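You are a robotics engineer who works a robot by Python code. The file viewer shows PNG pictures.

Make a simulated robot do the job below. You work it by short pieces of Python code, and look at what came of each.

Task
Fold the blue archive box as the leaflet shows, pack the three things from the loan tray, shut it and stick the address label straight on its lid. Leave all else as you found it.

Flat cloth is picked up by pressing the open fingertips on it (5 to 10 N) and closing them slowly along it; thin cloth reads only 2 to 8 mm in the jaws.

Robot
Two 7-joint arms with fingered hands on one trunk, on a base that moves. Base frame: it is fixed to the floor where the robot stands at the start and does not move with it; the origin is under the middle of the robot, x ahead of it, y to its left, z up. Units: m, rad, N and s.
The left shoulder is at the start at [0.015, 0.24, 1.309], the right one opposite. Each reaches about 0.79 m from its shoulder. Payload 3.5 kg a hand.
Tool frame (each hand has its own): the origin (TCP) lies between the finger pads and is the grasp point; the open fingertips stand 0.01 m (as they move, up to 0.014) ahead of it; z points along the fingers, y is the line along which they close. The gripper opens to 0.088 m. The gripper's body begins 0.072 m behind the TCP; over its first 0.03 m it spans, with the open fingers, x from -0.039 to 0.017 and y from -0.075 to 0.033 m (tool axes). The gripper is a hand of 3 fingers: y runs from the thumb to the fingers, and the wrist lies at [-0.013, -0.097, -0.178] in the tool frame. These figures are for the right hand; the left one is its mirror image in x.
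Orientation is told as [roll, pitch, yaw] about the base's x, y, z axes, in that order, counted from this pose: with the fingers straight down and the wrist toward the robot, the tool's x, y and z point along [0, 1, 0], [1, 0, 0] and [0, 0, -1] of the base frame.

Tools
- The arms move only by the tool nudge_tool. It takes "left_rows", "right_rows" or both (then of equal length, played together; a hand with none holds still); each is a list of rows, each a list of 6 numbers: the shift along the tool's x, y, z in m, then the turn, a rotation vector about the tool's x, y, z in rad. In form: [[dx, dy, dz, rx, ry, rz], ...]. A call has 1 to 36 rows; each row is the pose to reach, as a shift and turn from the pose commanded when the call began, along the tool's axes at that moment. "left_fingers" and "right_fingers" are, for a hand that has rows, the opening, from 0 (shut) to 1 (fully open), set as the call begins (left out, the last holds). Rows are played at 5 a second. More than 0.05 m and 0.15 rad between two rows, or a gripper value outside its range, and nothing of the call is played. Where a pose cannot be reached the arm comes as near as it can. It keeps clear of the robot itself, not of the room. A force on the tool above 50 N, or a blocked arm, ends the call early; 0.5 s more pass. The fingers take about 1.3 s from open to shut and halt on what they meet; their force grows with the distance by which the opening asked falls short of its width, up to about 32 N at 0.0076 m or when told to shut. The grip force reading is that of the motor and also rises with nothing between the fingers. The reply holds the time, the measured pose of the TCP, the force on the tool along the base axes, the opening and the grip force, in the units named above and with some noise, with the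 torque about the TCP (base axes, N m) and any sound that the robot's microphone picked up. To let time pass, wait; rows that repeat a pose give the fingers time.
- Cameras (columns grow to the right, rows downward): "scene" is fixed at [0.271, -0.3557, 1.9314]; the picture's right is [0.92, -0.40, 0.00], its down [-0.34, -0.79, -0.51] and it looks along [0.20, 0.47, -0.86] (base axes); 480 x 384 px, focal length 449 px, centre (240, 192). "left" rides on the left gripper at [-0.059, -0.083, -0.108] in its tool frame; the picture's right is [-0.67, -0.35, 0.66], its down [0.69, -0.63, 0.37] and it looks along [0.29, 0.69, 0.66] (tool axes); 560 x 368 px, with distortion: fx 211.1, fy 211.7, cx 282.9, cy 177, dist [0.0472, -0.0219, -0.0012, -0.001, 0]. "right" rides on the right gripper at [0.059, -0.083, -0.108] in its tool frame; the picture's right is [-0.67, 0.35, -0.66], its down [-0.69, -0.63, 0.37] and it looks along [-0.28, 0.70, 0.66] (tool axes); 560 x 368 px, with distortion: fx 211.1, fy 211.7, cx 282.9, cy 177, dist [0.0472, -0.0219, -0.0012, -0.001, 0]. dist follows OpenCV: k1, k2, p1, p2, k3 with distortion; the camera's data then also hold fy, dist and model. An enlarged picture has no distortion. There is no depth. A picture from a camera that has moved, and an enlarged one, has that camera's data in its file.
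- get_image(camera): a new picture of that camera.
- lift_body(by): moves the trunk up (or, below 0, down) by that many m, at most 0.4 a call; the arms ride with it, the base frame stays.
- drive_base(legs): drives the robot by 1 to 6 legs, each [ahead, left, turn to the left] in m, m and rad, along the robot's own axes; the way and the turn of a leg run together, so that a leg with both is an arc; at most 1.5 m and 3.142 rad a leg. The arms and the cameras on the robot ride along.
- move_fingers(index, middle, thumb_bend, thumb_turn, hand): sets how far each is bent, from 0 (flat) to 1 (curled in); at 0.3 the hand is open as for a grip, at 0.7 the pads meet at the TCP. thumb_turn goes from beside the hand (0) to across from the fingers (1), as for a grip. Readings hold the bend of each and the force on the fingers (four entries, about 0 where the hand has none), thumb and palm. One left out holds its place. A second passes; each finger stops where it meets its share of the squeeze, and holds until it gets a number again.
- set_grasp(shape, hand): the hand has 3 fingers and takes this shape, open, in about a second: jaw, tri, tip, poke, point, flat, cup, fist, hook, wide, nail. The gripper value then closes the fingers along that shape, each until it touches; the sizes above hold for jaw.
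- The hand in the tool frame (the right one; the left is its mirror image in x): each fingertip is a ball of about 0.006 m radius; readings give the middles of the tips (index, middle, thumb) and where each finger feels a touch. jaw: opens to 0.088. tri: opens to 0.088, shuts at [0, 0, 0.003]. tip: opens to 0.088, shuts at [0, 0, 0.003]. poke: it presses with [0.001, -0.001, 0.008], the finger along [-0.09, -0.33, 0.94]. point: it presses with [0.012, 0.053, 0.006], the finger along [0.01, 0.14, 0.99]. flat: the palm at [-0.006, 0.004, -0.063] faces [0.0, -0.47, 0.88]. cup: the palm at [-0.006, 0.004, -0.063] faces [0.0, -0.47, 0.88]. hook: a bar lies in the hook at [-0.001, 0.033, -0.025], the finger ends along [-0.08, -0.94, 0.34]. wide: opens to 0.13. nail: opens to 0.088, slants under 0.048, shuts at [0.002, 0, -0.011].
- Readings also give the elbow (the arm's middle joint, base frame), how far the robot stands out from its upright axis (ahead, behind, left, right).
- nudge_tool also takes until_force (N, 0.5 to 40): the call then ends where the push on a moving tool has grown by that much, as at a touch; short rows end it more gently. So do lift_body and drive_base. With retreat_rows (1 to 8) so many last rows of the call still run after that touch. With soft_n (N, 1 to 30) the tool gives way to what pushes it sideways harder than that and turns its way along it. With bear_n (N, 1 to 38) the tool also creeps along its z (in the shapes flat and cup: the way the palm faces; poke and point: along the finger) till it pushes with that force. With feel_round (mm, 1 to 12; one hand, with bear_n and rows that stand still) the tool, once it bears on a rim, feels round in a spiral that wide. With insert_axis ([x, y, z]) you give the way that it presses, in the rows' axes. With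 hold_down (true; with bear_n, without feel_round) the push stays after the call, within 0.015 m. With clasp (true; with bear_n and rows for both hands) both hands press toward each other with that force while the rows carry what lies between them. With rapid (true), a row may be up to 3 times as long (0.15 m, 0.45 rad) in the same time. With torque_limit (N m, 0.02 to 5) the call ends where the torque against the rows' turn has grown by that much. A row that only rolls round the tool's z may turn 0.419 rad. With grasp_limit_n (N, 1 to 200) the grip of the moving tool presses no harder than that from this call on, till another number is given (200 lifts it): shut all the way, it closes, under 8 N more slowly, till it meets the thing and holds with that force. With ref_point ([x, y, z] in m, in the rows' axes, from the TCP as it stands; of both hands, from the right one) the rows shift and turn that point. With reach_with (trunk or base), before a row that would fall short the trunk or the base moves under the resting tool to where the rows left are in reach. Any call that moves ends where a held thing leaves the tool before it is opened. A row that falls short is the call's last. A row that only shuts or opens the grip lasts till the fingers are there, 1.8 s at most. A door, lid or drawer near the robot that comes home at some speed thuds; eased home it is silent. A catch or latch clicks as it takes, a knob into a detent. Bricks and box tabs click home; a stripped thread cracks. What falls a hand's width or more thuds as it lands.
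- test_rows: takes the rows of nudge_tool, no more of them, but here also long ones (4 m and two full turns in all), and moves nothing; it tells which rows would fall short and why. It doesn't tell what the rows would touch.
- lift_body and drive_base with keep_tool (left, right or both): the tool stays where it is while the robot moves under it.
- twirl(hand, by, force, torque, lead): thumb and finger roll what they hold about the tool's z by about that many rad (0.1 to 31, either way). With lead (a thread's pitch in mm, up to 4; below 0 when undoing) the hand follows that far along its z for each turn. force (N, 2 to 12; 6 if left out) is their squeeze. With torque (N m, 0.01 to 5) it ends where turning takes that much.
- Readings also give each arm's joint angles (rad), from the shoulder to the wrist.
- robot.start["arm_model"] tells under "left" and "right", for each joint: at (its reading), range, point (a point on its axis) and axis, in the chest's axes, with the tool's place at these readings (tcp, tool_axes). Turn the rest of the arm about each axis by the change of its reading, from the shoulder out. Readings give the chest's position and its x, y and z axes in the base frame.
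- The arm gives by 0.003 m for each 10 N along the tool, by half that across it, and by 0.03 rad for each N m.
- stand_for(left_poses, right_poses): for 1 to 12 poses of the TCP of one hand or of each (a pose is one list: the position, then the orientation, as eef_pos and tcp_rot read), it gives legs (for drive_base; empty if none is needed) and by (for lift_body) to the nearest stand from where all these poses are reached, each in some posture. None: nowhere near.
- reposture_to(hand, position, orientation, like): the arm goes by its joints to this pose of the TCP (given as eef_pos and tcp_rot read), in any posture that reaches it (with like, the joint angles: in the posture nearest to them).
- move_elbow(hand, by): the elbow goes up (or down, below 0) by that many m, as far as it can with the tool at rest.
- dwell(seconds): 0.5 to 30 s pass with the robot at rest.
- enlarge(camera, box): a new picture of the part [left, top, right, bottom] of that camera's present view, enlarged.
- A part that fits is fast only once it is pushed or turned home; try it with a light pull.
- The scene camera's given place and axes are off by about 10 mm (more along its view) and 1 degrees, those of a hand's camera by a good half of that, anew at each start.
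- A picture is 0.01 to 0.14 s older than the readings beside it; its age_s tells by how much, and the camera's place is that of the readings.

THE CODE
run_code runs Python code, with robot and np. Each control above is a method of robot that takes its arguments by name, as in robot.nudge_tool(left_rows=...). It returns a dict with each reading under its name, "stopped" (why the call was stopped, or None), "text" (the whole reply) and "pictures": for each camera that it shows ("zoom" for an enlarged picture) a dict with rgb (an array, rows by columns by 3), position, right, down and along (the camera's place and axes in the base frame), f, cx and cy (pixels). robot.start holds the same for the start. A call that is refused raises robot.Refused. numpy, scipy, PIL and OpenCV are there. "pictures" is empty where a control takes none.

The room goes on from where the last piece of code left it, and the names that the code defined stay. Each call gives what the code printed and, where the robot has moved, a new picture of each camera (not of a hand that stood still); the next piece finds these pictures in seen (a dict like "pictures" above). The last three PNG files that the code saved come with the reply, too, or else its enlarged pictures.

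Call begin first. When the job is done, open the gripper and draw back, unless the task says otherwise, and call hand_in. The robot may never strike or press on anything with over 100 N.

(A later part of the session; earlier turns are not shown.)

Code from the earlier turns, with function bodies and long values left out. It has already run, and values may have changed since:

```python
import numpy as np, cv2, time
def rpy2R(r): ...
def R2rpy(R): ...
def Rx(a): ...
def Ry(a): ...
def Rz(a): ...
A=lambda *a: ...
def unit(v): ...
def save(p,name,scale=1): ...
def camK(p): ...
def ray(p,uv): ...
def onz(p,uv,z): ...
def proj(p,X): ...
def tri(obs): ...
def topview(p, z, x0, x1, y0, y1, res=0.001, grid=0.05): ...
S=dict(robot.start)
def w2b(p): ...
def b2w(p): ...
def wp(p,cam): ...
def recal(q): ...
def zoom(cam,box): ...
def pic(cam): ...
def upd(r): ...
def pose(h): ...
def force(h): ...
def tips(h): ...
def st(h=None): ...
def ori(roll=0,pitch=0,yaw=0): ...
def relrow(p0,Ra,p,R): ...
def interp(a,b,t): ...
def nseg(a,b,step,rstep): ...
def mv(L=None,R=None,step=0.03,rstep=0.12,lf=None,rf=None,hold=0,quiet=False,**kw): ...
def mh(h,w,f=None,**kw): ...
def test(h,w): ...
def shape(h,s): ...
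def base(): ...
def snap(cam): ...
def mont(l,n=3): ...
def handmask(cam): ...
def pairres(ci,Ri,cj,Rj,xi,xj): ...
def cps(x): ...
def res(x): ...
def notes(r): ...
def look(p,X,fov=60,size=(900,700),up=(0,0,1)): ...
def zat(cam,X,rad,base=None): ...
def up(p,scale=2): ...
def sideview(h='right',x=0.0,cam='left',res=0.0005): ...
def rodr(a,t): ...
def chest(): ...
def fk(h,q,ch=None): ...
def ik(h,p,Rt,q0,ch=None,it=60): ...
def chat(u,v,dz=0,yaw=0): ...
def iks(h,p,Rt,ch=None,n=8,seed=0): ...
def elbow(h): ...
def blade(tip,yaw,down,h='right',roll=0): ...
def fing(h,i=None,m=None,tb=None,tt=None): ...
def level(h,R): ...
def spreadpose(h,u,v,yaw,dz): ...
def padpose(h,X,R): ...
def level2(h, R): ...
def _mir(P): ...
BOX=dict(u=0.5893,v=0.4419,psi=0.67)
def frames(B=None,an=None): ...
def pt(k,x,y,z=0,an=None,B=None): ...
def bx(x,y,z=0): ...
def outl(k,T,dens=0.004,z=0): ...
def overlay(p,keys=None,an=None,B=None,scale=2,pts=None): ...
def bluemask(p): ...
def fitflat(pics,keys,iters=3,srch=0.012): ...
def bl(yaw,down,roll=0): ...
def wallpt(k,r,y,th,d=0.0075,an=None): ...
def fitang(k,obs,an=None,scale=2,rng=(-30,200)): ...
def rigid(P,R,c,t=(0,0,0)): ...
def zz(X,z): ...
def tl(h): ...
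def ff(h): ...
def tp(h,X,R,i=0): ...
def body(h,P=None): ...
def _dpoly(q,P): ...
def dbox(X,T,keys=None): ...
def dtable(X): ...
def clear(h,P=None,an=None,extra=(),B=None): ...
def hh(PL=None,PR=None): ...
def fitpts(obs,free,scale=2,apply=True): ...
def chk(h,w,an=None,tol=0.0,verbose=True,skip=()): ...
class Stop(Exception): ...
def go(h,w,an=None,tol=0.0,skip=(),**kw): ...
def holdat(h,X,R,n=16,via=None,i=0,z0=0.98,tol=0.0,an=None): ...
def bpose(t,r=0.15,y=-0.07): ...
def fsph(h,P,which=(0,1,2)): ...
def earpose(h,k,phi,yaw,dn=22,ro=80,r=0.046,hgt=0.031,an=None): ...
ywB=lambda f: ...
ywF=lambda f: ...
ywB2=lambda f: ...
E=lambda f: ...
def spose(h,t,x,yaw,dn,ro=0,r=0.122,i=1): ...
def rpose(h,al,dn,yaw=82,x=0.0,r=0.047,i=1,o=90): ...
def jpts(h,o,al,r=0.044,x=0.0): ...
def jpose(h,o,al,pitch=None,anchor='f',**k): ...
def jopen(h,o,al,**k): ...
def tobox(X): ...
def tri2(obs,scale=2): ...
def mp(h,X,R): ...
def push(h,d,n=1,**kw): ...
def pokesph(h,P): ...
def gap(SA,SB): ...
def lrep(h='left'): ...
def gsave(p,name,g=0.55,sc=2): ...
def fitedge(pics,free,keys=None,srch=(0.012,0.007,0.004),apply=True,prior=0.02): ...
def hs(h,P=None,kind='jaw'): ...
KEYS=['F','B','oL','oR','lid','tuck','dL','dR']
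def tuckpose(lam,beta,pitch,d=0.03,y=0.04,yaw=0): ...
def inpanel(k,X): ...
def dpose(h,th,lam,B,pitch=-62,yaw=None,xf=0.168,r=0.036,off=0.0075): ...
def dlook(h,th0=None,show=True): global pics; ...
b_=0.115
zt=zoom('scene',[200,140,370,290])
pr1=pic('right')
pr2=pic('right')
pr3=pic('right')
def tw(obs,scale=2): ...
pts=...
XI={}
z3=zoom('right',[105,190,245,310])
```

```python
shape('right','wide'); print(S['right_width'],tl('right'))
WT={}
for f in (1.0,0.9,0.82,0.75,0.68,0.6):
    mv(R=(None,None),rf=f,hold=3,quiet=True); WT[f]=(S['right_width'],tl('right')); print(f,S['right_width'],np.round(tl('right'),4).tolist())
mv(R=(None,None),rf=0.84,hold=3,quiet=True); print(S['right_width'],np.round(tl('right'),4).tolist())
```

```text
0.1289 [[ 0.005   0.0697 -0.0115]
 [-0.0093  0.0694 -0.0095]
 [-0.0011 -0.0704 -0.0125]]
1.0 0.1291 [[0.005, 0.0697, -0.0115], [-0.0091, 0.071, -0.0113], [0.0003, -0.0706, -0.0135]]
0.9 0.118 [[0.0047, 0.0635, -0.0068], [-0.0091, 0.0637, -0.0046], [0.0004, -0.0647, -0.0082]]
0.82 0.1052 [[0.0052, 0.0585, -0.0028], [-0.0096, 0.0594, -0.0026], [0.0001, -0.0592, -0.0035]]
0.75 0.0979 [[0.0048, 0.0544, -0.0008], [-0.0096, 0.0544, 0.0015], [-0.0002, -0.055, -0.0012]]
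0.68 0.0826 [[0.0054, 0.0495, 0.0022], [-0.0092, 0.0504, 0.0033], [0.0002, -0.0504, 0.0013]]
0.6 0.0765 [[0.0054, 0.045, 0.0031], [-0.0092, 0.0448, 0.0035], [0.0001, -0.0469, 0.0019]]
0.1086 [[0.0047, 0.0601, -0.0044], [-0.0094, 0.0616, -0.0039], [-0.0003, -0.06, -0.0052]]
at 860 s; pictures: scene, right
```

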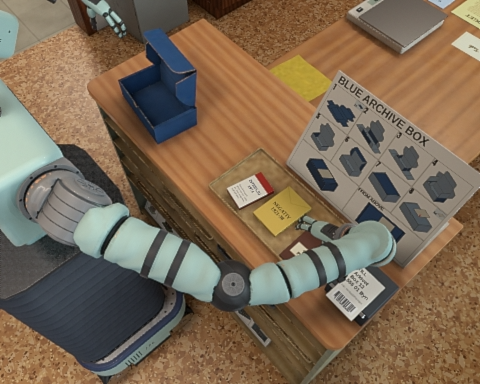

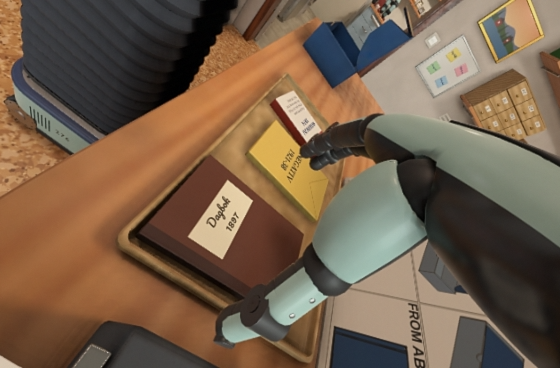

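```python
Rk=ori(0,0,91)
print('disp',tw([(pr3,(181,687)),(zt,(716,730))]),tw([(pr3,(221,707)),(zt,(737,744))]))
Xt=A(0.575,-0.2555,0.908)
go('right',[tp('right',Xt+A(0,0,0.03),Rk,2),tp('right',Xt,Rk,2)],step=0.01,hold=1)
print(tips('right'))
pr4=pic('right'); save(pr4,'r.png',2)
z4=zoom('right',[150,250,300,368]); gsave(z4,'r2.png',0.7)
save(topview(pr4,0.896,0.48,0.72,-0.32,-0.08,res=0.0004,grid=0.02),'top.png')
```

```text
disp (array([ 0.5151, -0.3065,  0.9751]), array([0.4, 0.4])) (array([ 0.5311, -0.3101,  0.9352]), array([2.3, 2.3]))
   right off target by 0.0033 m 0.5 deg
[[ 0.5673 -0.1386  0.9089]
 [ 0.5814 -0.1368  0.9084]
 [ 0.5747 -0.2586  0.9087]]
at 862 s; pictures: scene, right, r.png, r2.png, top.png
```

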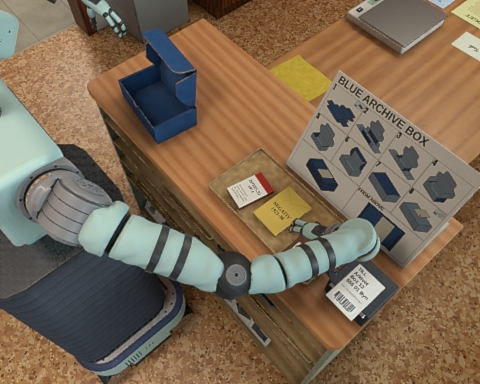

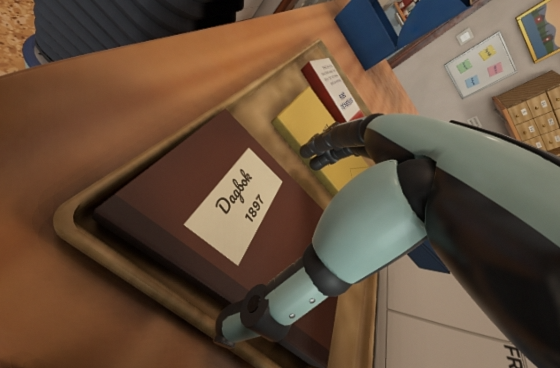

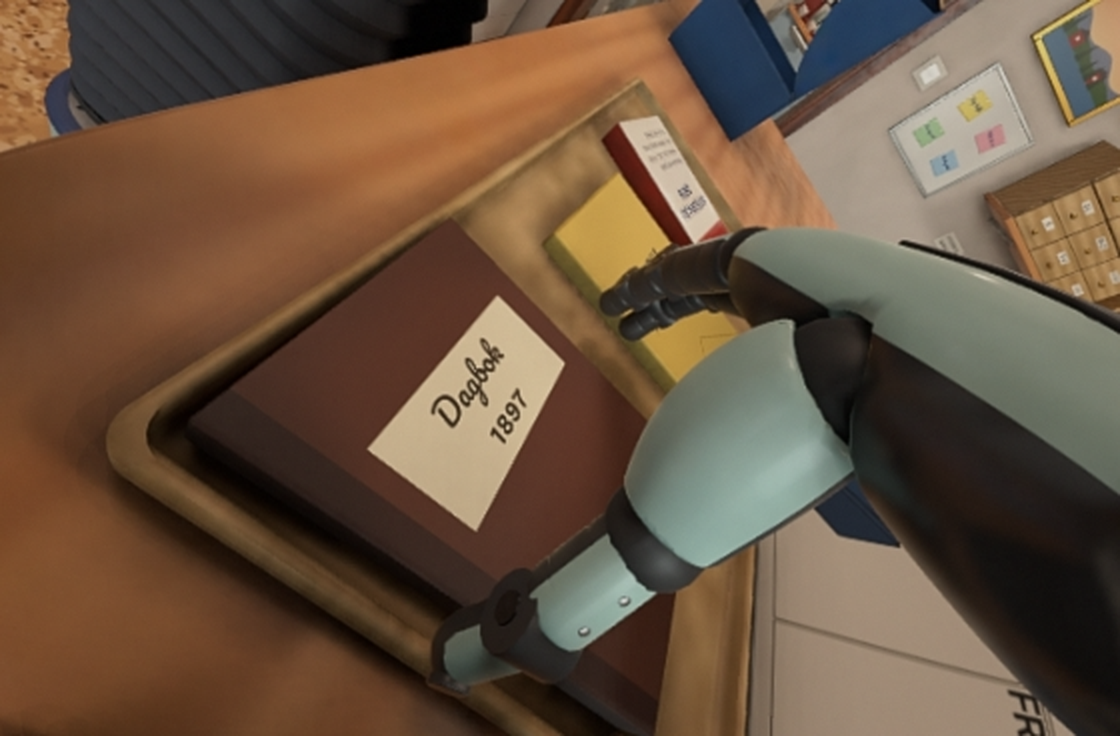

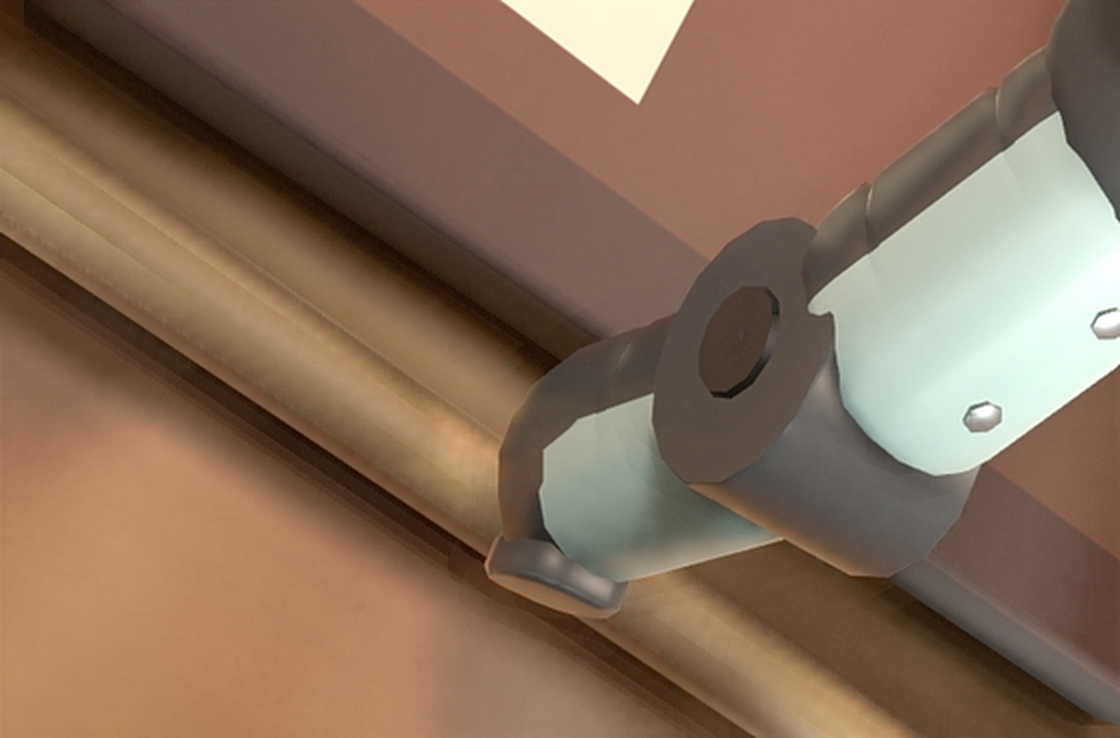

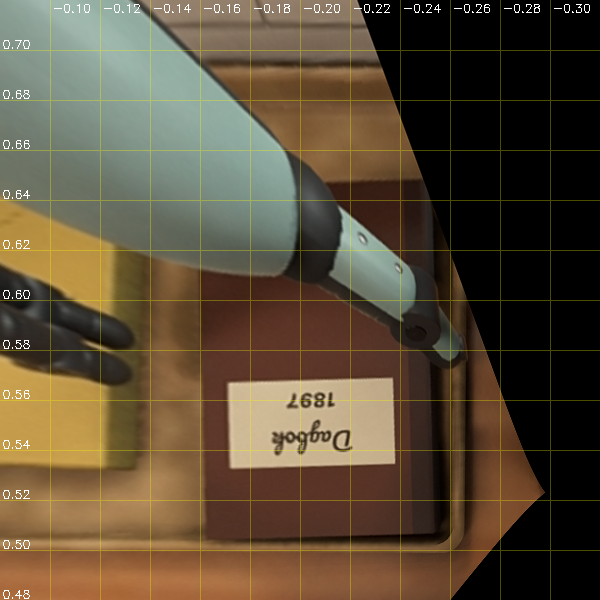

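```python
for o in ([(pr2,(237,640)),(pr3,(454,359)),(pr4,(497,295))],[(pr2,(334,682)),(pr3,(504,401)),(pr4,(565,365))],[(pr3,(443,518)),(pr4,(476,531))],[(pr3,(375,471)),(pr4,(368,449))],[(pr2,(175,561)),(pr3,(418,309)),(pr4,(452,217))],[(pr2,(354,484)),(pr3,(497,302)),(pr4,(553,232))],[(pr2,(350,493)),(pr3,(492,310)),(pr4,(544,245))]): print(*tw(o))
def wrep(h): print(np.round(force(h),1),ff(h),S[h+'_width'],np.round(tips(h),4).tolist())
r=push('right',(0,0,-0.02),14,hold=0,until_force=2.5); wrep('right')
z4=zoom('right',[150,250,300,368]); gsave(z4,'r2.png',0.7)
```

```text
[ 0.5327 -0.1737  0.8969] [1.2 1.4 0.5]
[ 0.5666 -0.1727  0.8963] [0.8 1.6 0.9]
[ 0.5559 -0.2487  0.9252] [0.7 0.7]
[ 0.5383 -0.2273  0.8678] [0.1 0.1]
[ 0.5046 -0.1641  0.8967] [0.9 1.7 1.1]
[ 0.533  -0.1188  0.8933] [1.1 1.2 0.6]
[ 0.5348 -0.1201  0.8865] [1.4 1.1 0.5]
  > stopped in row 9 (right hand): the force on the tool changed by as much as was asked; the commanded pose now lies on the row's line, as far along as the tool got
[0.3 0.9 1.2] [0.0, 0.1, 0.0, 0.0, 1.1, 0.0] 0.1087 [[0.5676, -0.1365, 0.8996], [0.5817, -0.1347, 0.8991], [0.5752, -0.2565, 0.9002]]
at 864 s; pictures: scene, right, r2.png
```

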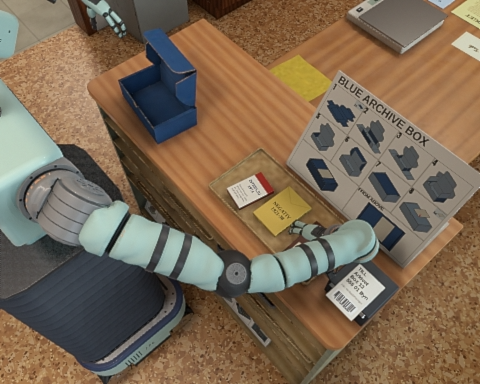

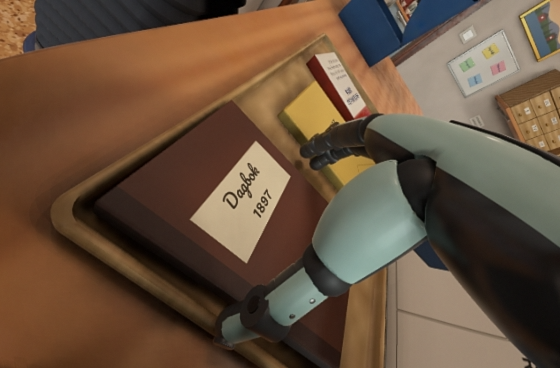

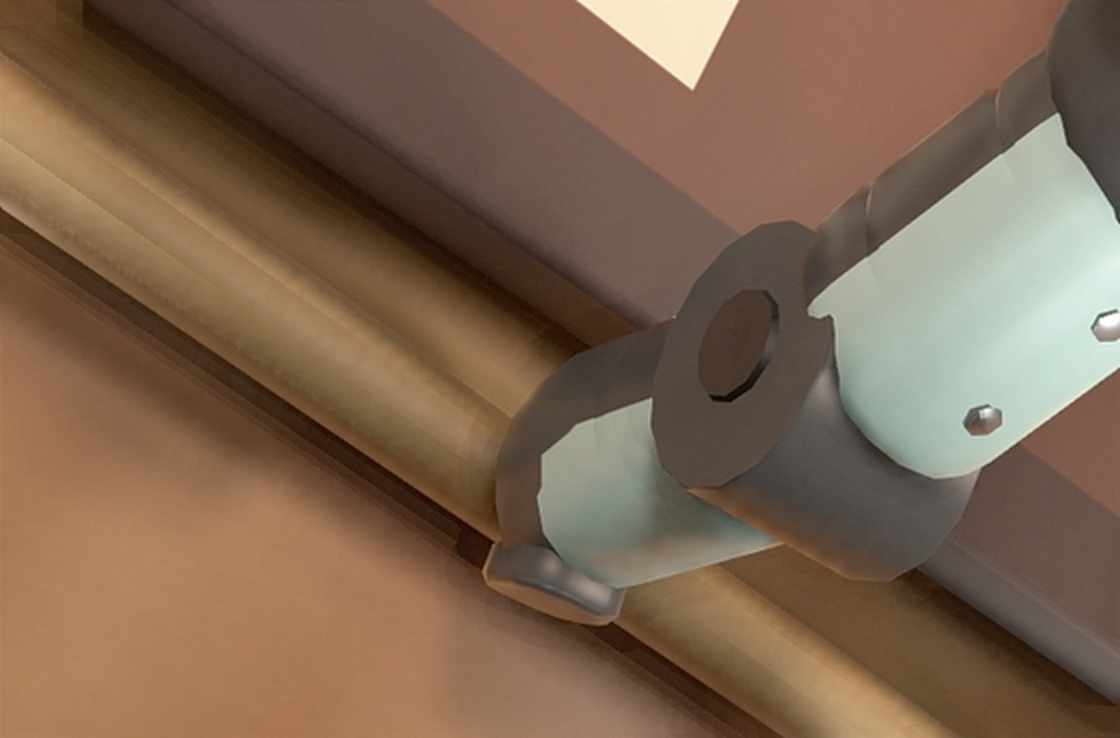

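```python
r=push('right',(0,0.003,0),2,hold=1); wrep('right')
for f in (0.795,0.75):
    r=push('right',(0,0.0025,-0.0003),2,hold=2,right_fingers=f,grasp_limit_n=20); wrep('right')
    if force('right')[2]>6: break
z4=zoom('right',[150,250,300,368]); gsave(z4,'r2.png',0.7)
pr4=pic('right'); save(topview(pr4,0.8965,0.48,0.72,-0.32,-0.08,res=0.0004,grid=0.02),'top.png')
```

```text
[ 0.6 -0.7  3.2] [0.1, 0.1, 0.0, 0.0, 2.8, 0.0] 0.1085 [[0.5667, -0.1342, 0.8991], [0.5808, -0.1324, 0.8986], [0.5742, -0.2565, 0.8992]]
[-0.3  0.3  0.1] [0.1, 0.0, 0.0, 0.1, 0.1, 0.1] 0.1046 [[0.5671, -0.1341, 0.8939], [0.5806, -0.1336, 0.8928], [0.5747, -0.2503, 0.895]]
[-0.6 -1.5  1.1] [3.3, 0.0, 0.0, 0.1, 3.9, 0.0] 0.0948 [[0.5676, -0.1384, 0.8934], [0.583, -0.1391, 0.8914], [0.5759, -0.2394, 0.8944]]
at 868 s; pictures: scene, right, r2.png, top.png
```

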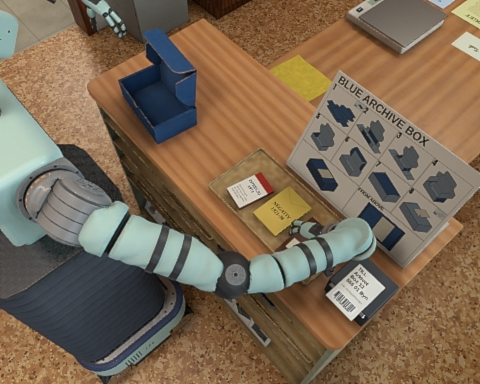

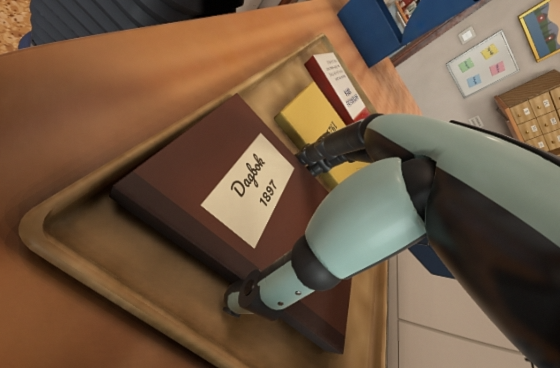

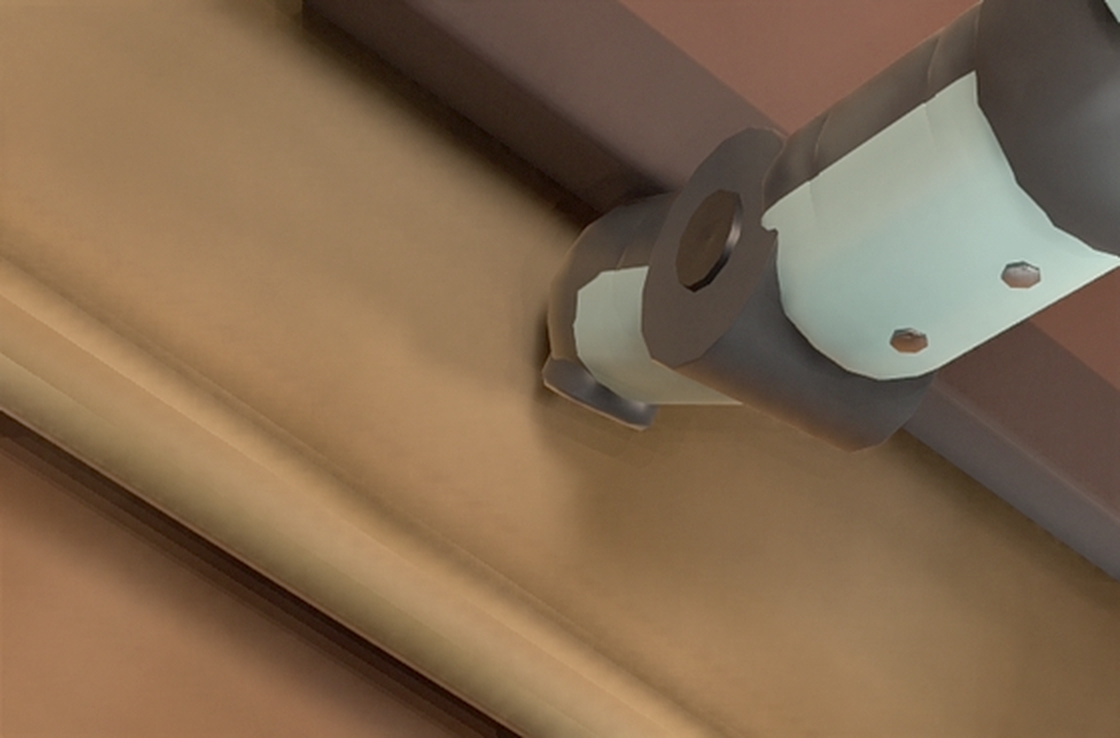

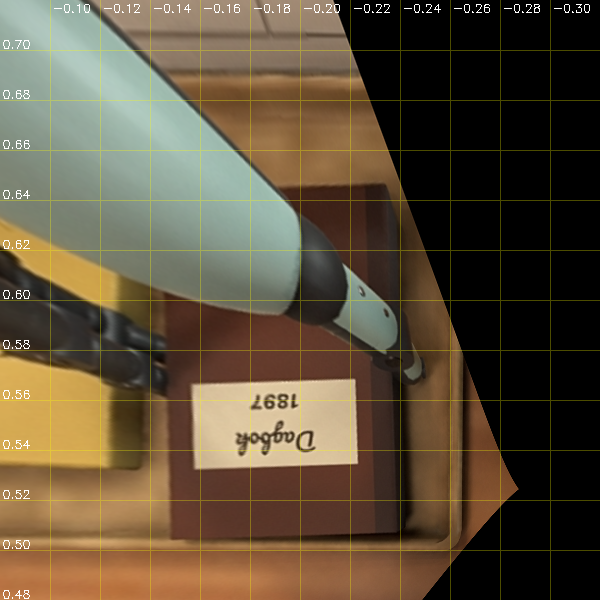

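```python
r=push('right',(0,0,0),1,hold=2,right_fingers=0.78); wrep('right')
r=push('right',(0,0,-0.008),8,hold=0,until_force=2); wrep('right')
r=push('right',(0,0,0.0022),1,hold=1)
r=push('right',(0,0,0),1,hold=4,right_fingers=0.6,grasp_limit_n=16); wrep('right')
r=push('right',(0.002,0,0.025),6,hold=3); wrep('right'); print(S.get('right_mean force'),S['right_moment'])
save(pic('right'),'r.png',2)
```

```text
[ 1.1 -0.4  0.4] [0.0, 0.1, 0.0, 0.1, 0.0, 0.0] 0.1012 [[0.5692, -0.1341, 0.8946], [0.5829, -0.1343, 0.8931], [0.5768, -0.246, 0.894]]
  > stopped in row 5 (right hand): the force on the tool changed by as much as was asked; the commanded pose now lies on the row's line, as far along as the tool got
[-0.1  0.4  0.6] [0.0, 0.0, 0.0, 0.0, 0.1, 0.1] 0.0988 [[0.5684, -0.1334, 0.8929], [0.5822, -0.1328, 0.8925], [0.5754, -0.2462, 0.8933]]
[ 0.3 -0.5  5.8] [11.3, 4.7, 0.0, 0.0, 16.5, 0.0] 0.0831 [[0.5669, -0.1393, 0.8913], [0.5807, -0.1399, 0.8905], [0.5741, -0.2398, 0.8918]]
[-0.9  0.5 -1. ] [11.2, 4.4, 0.0, 0.0, 15.5, 0.0] 0.0831 [[0.5695, -0.14, 0.9151], [0.5832, -0.1406, 0.9143], [0.5767, -0.2404, 0.9156]]
[0.0, 0.24, -1.03] [0.0, 0.02, -0.01]
at 875 s; pictures: scene, right, r.png
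```

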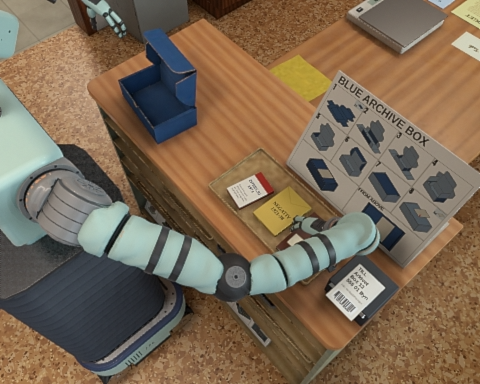

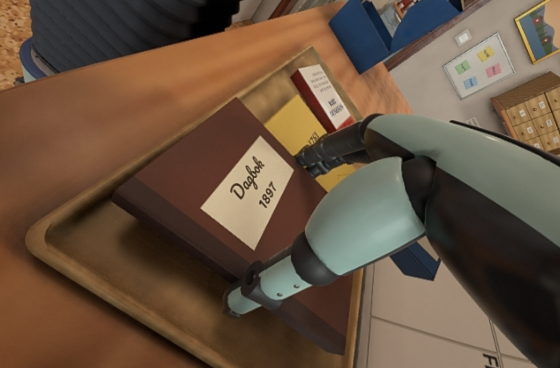

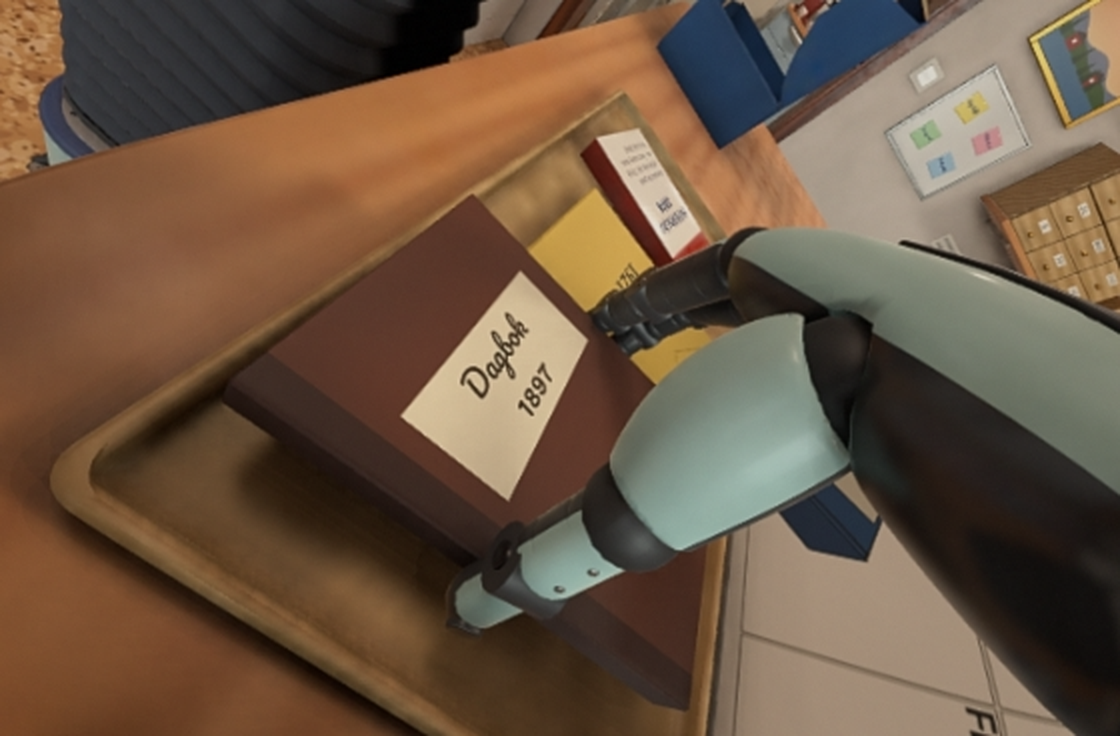

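```python
Rb=Rz(BOX['psi']); Rp=Rb@ori(0,0,0)
pc,Rc_=pose('right')
W=[(A(0.565,-0.18,0.965),Rc_),(A(0.545,-0.03,0.975),ori(0,0,70)),(A(0.535,0.15,0.985),ori(0,0,25)),(bx(-0.045,-0.17,0.10),Rp),(bx(-0.045,0,0.10),Rp)]
print([gap(hs('right',w),hs('left')) for w in W[-2:]])
go('right',W,step=0.02,rstep=0.08,hold=1); wrep('right')
pics=[pic('left'),pic('right'),zat('scene',bx(0.03,0,0.1),0.2)]
fitedge(pics,['u','v','psi','B','lid','tuck'],srch=(0.01,0.006,0.004))
save(overlay(pics[0],KEYS),'l.png'); save(overlay(pics[1],KEYS),'r.png'); save(overlay(pics[2],KEYS),'s.png')
```

```text
[(0.278, 'cam', 'f0_1.0'), (0.137, 'cam', 'f0_0.7')]
[ 0.1  0.8 -1. ] [12.1, 3.3, 0.0, 0.0, 15.2, 0.0] 0.0852 [[0.5683, 0.4346, 0.9765], [0.5676, 0.4208, 0.9773], [0.4704, 0.4433, 0.9785]]
fitedge {'u': 0.5671, 'v': 0.4334, 'psi': -7.8, 'B': 83.0, 'lid': 0.6, 'tuck': 80.2} med mm 0.75 {'F': (19, -0.6), 'B': (10, -0.3), 'oL': (22, -0.1), 'oR': (6, 0.0), 'lid': (33, -0.9), 'tuck': (34, 0.6), 'dL': (8, -0.6), 'dR': (21, 0.6)}
at 885 s; pictures: scene, right, l.png, r.png, s.png
```

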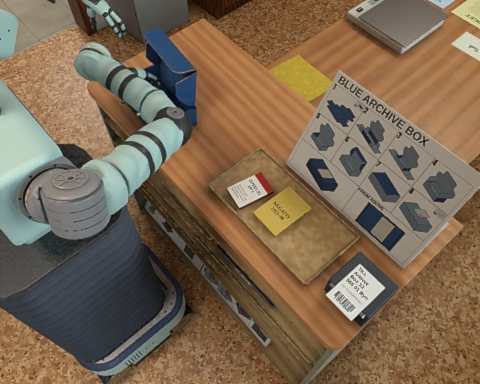

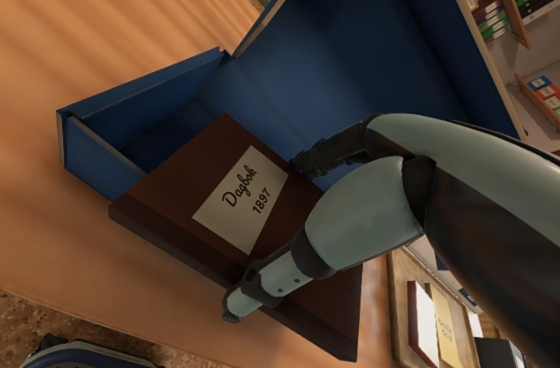

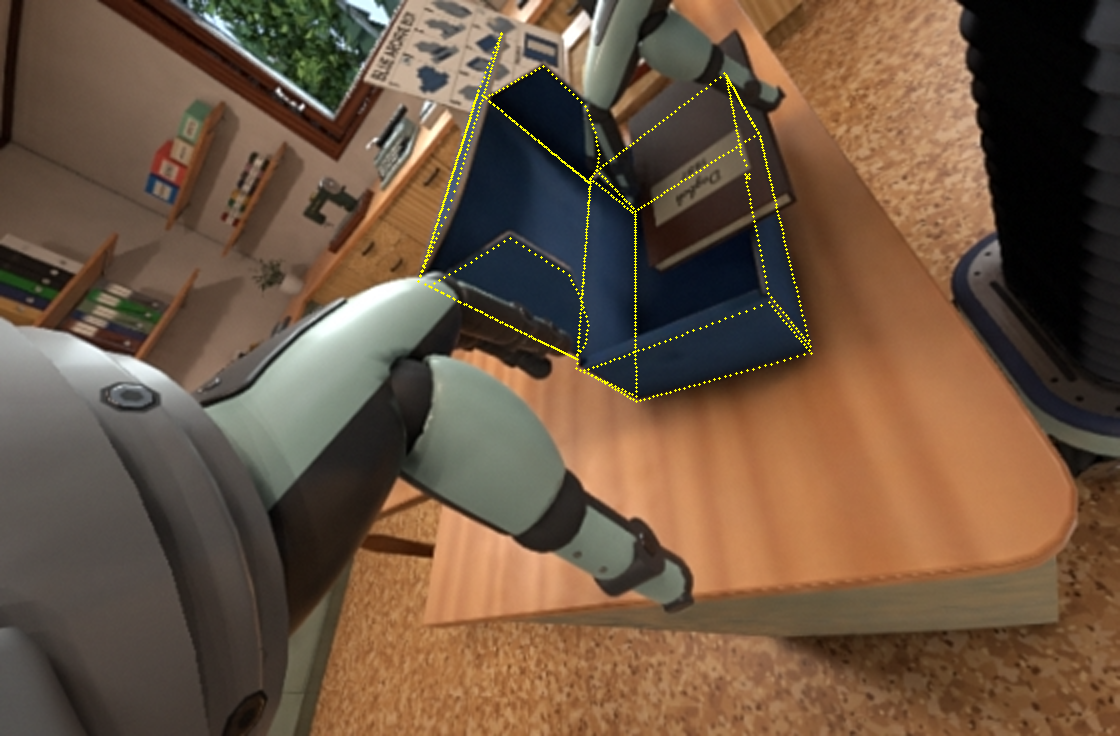

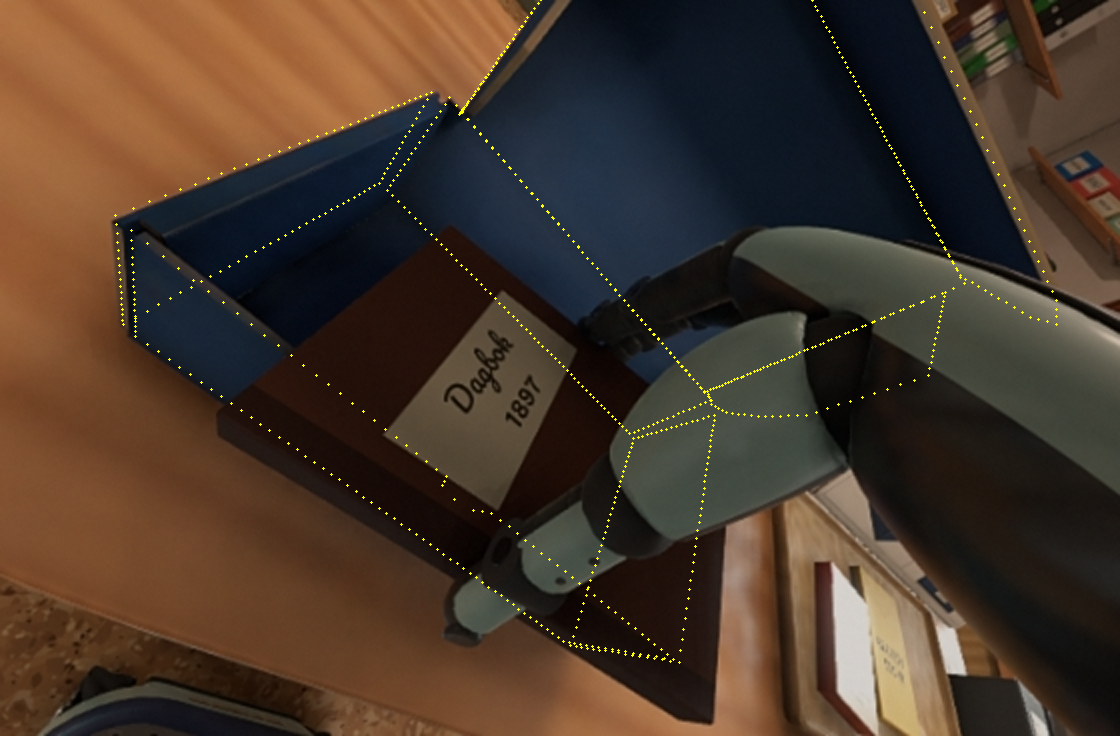

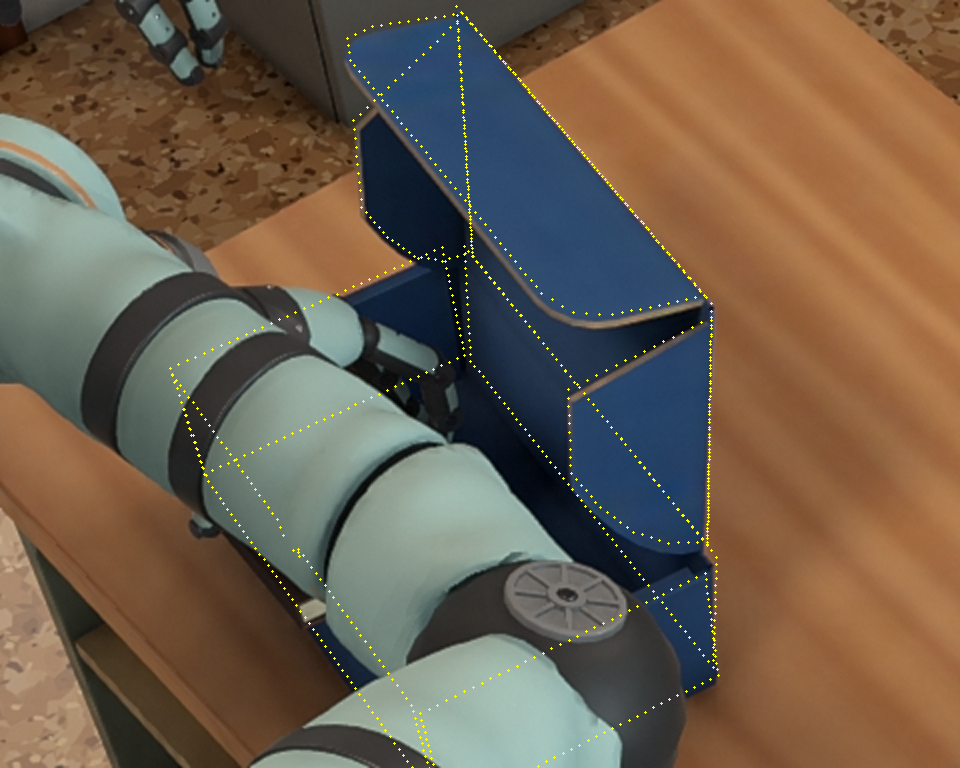

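```python
print(elbow('right'))
go('right',[(bx(-0.001,0,0.098),Rp),(bx(-0.001,0,0.06),Rp)],step=0.008,until_force=5); wrep('right')
go('right',[(bx(-0.001,0,0.03),Rp)],step=0.005,until_force=5); wrep('right')
save(pic('right'),'r0.png',2)
r=mv(R=(bx(-0.001,0,0.008),Rp),step=0.0025,until_force=4); wrep('right'); print([np.round(tobox(x),4) for x in tips('right')])
save(pic('right'),'r.png',2); save(pic('left'),'l.png',2)
```

```text
[0.4458 0.1524 1.1488]
[ 0.6 -0.2 -1.1] [10.5, 4.4, 0.1, 0.0, 14.6, 0.0] 0.0883 [[0.6176, 0.4326, 0.941], [0.6155, 0.4188, 0.9405], [0.5173, 0.4414, 0.9419]]
[ 0.5 -0.7 -0.6] [10.5, 4.3, 0.0, 0.0, 14.6, 0.0] 0.0883 [[0.6164, 0.4315, 0.9082], [0.6142, 0.4177, 0.9078], [0.5162, 0.441, 0.9095]]
  > stopped in row 8 (right hand): the force on the tool changed by as much as was asked; the commanded pose now lies on the row's line, as far along as the tool got
   right off target by 0.0074 m 0.4 deg
[-0.7  0.   0.6] [11.3, 4.0, 0.0, 0.1, 14.4, 0.0] 0.0863 [[0.6122, 0.4309, 0.8932], [0.6109, 0.417, 0.8931], [0.5141, 0.4408, 0.8955]]
[array([0.045 , 0.0036, 0.0117]), array([ 0.0456, -0.0104,  0.0116]), array([-0.0535,  0.0002,  0.014 ])]
at 892 s; pictures: scene, right, r0.png, r.png, l.png
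```

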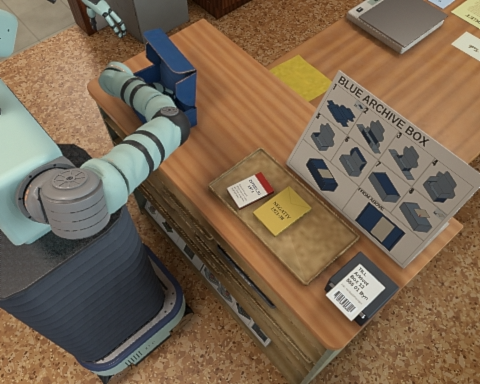

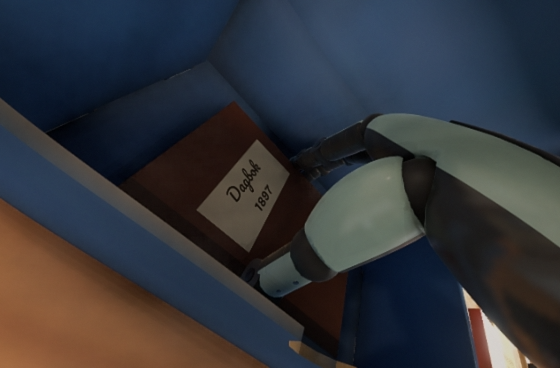

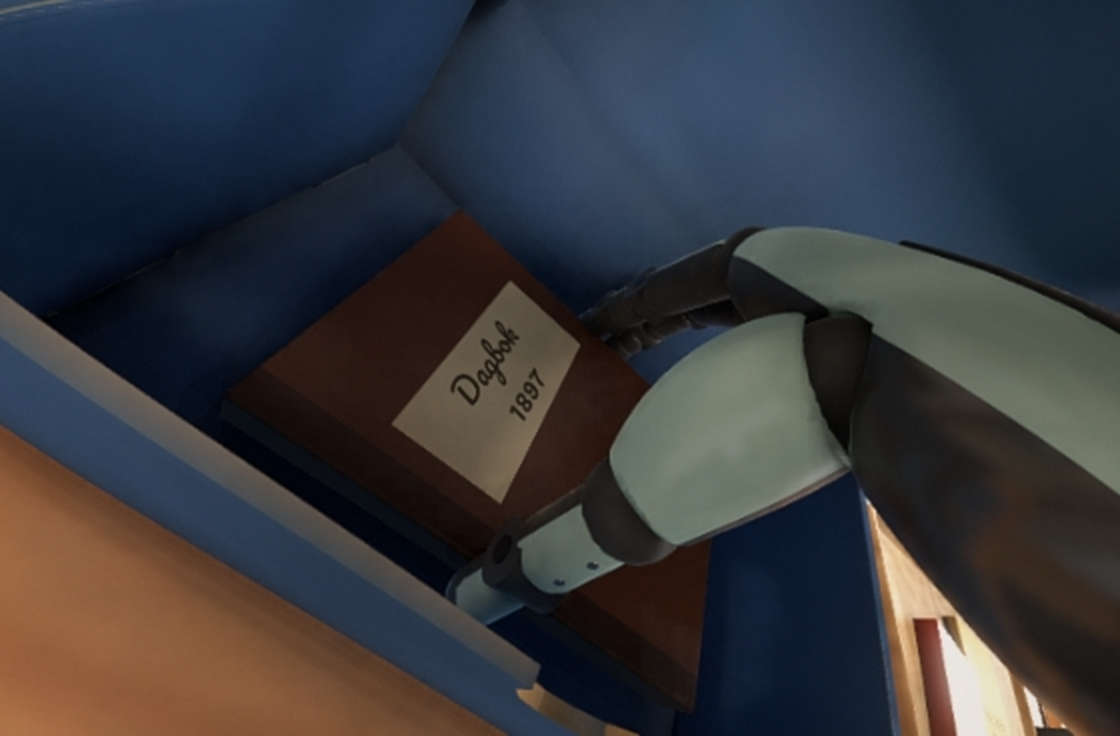

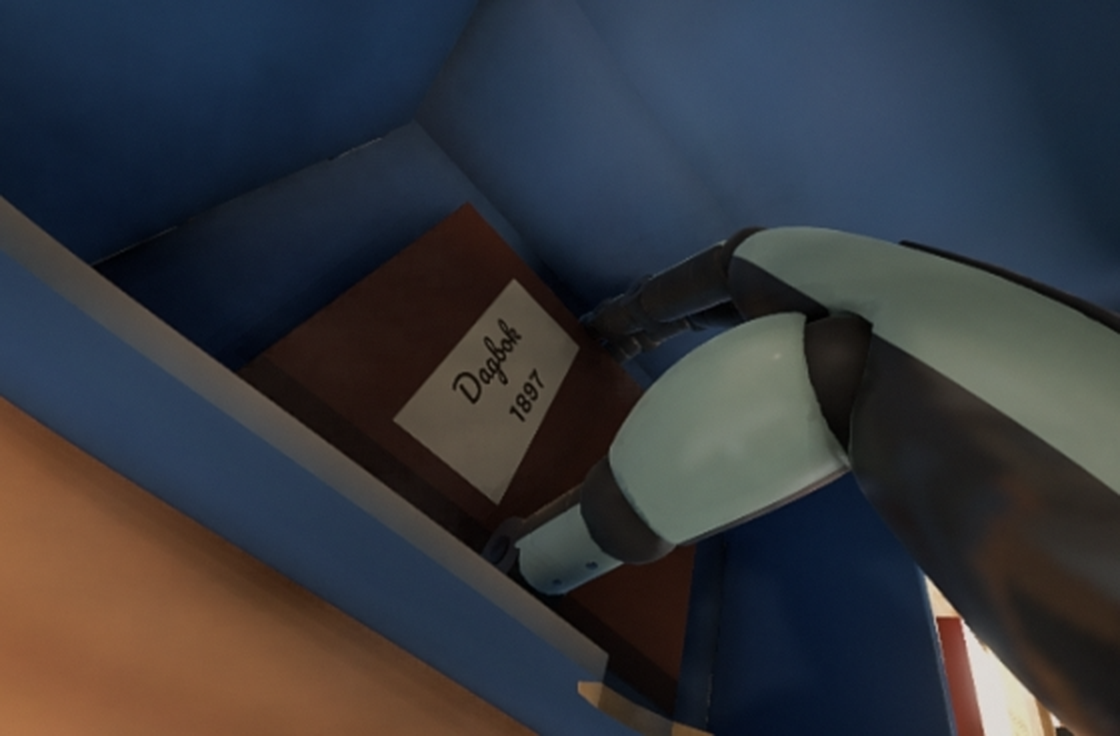

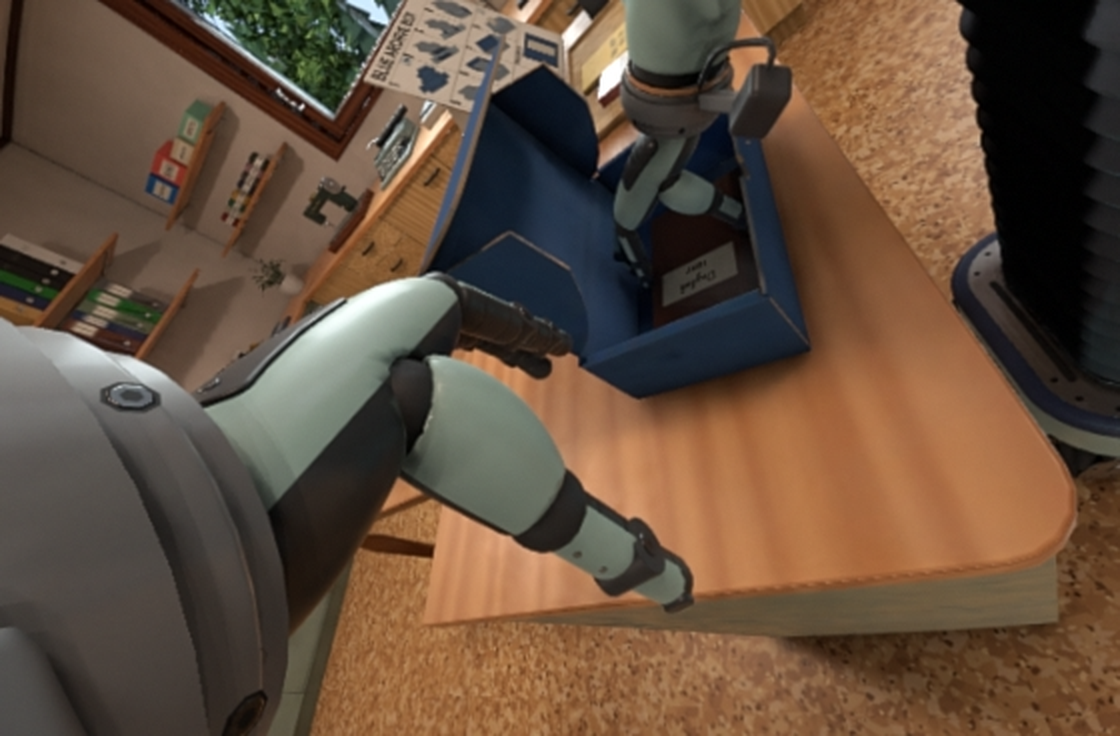

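```python
r=push('right',Rb@A(0.004,0,0),2,hold=1)
for i in range(4):
    r=push('right',(0,0,-0.0015),1,hold=2); print(np.round(force('right'),1),np.round(tobox(pose('right')[0]),4))
    if force('right')[2]>2.5: break
r=push('right',(0,0,0.0005),1,hold=3,right_fingers=0.745); wrep('right'); print([np.round(tobox(x),4) for x in tips('right')])
r=mv(R=[(bx(-0.001,0,0.035),Rp),(bx(-0.001,0,0.09),Rp),(bx(-0.04,0,0.10),Rp)],step=0.008); wrep('right')
go('right',[(bx(-0.045,-0.17,0.10),Rp),(A(0.535,0.15,0.985),ori(0,0,25)),(A(0.56,0.0,0.975),ori(0,0,70)),(A(0.585,-0.07,0.95),ori(0,0,88))],step=0.03)
pl=pic('left'); save(pl,'l.png',2); pr5=pic('right'); save(pr5,'r.png',2); gsave(zat('scene',bx(0.0,0,0.05),0.15),'s.png',0.7)
```

```text
[-1.1  0.5  3.7] [0.002  0.0017 0.015 ]
[-0.3  0.2 -0.9] [0.0, 0.1, 0.1, 0.1, 0.1, 0.0] 0.0934 [[0.6229, 0.4316, 0.8944], [0.6218, 0.417, 0.8933], [0.514, 0.4411, 0.8947]]
[array([0.0555, 0.0058, 0.0129]), array([ 0.0564, -0.0089,  0.0118]), array([-0.0537,  0.0005,  0.0132])]
[ 0.6  0.6 -0.6] [0.1, 0.1, 0.1, 0.0, 0.1, 0.1] 0.0952 [[0.5792, 0.4372, 0.9834], [0.5781, 0.4225, 0.9823], [0.4711, 0.4464, 0.9835]]
   right off target by 0.0037 m 0.4 deg
at 906 s; pictures: scene, right, l.png, r.png, s.png
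```

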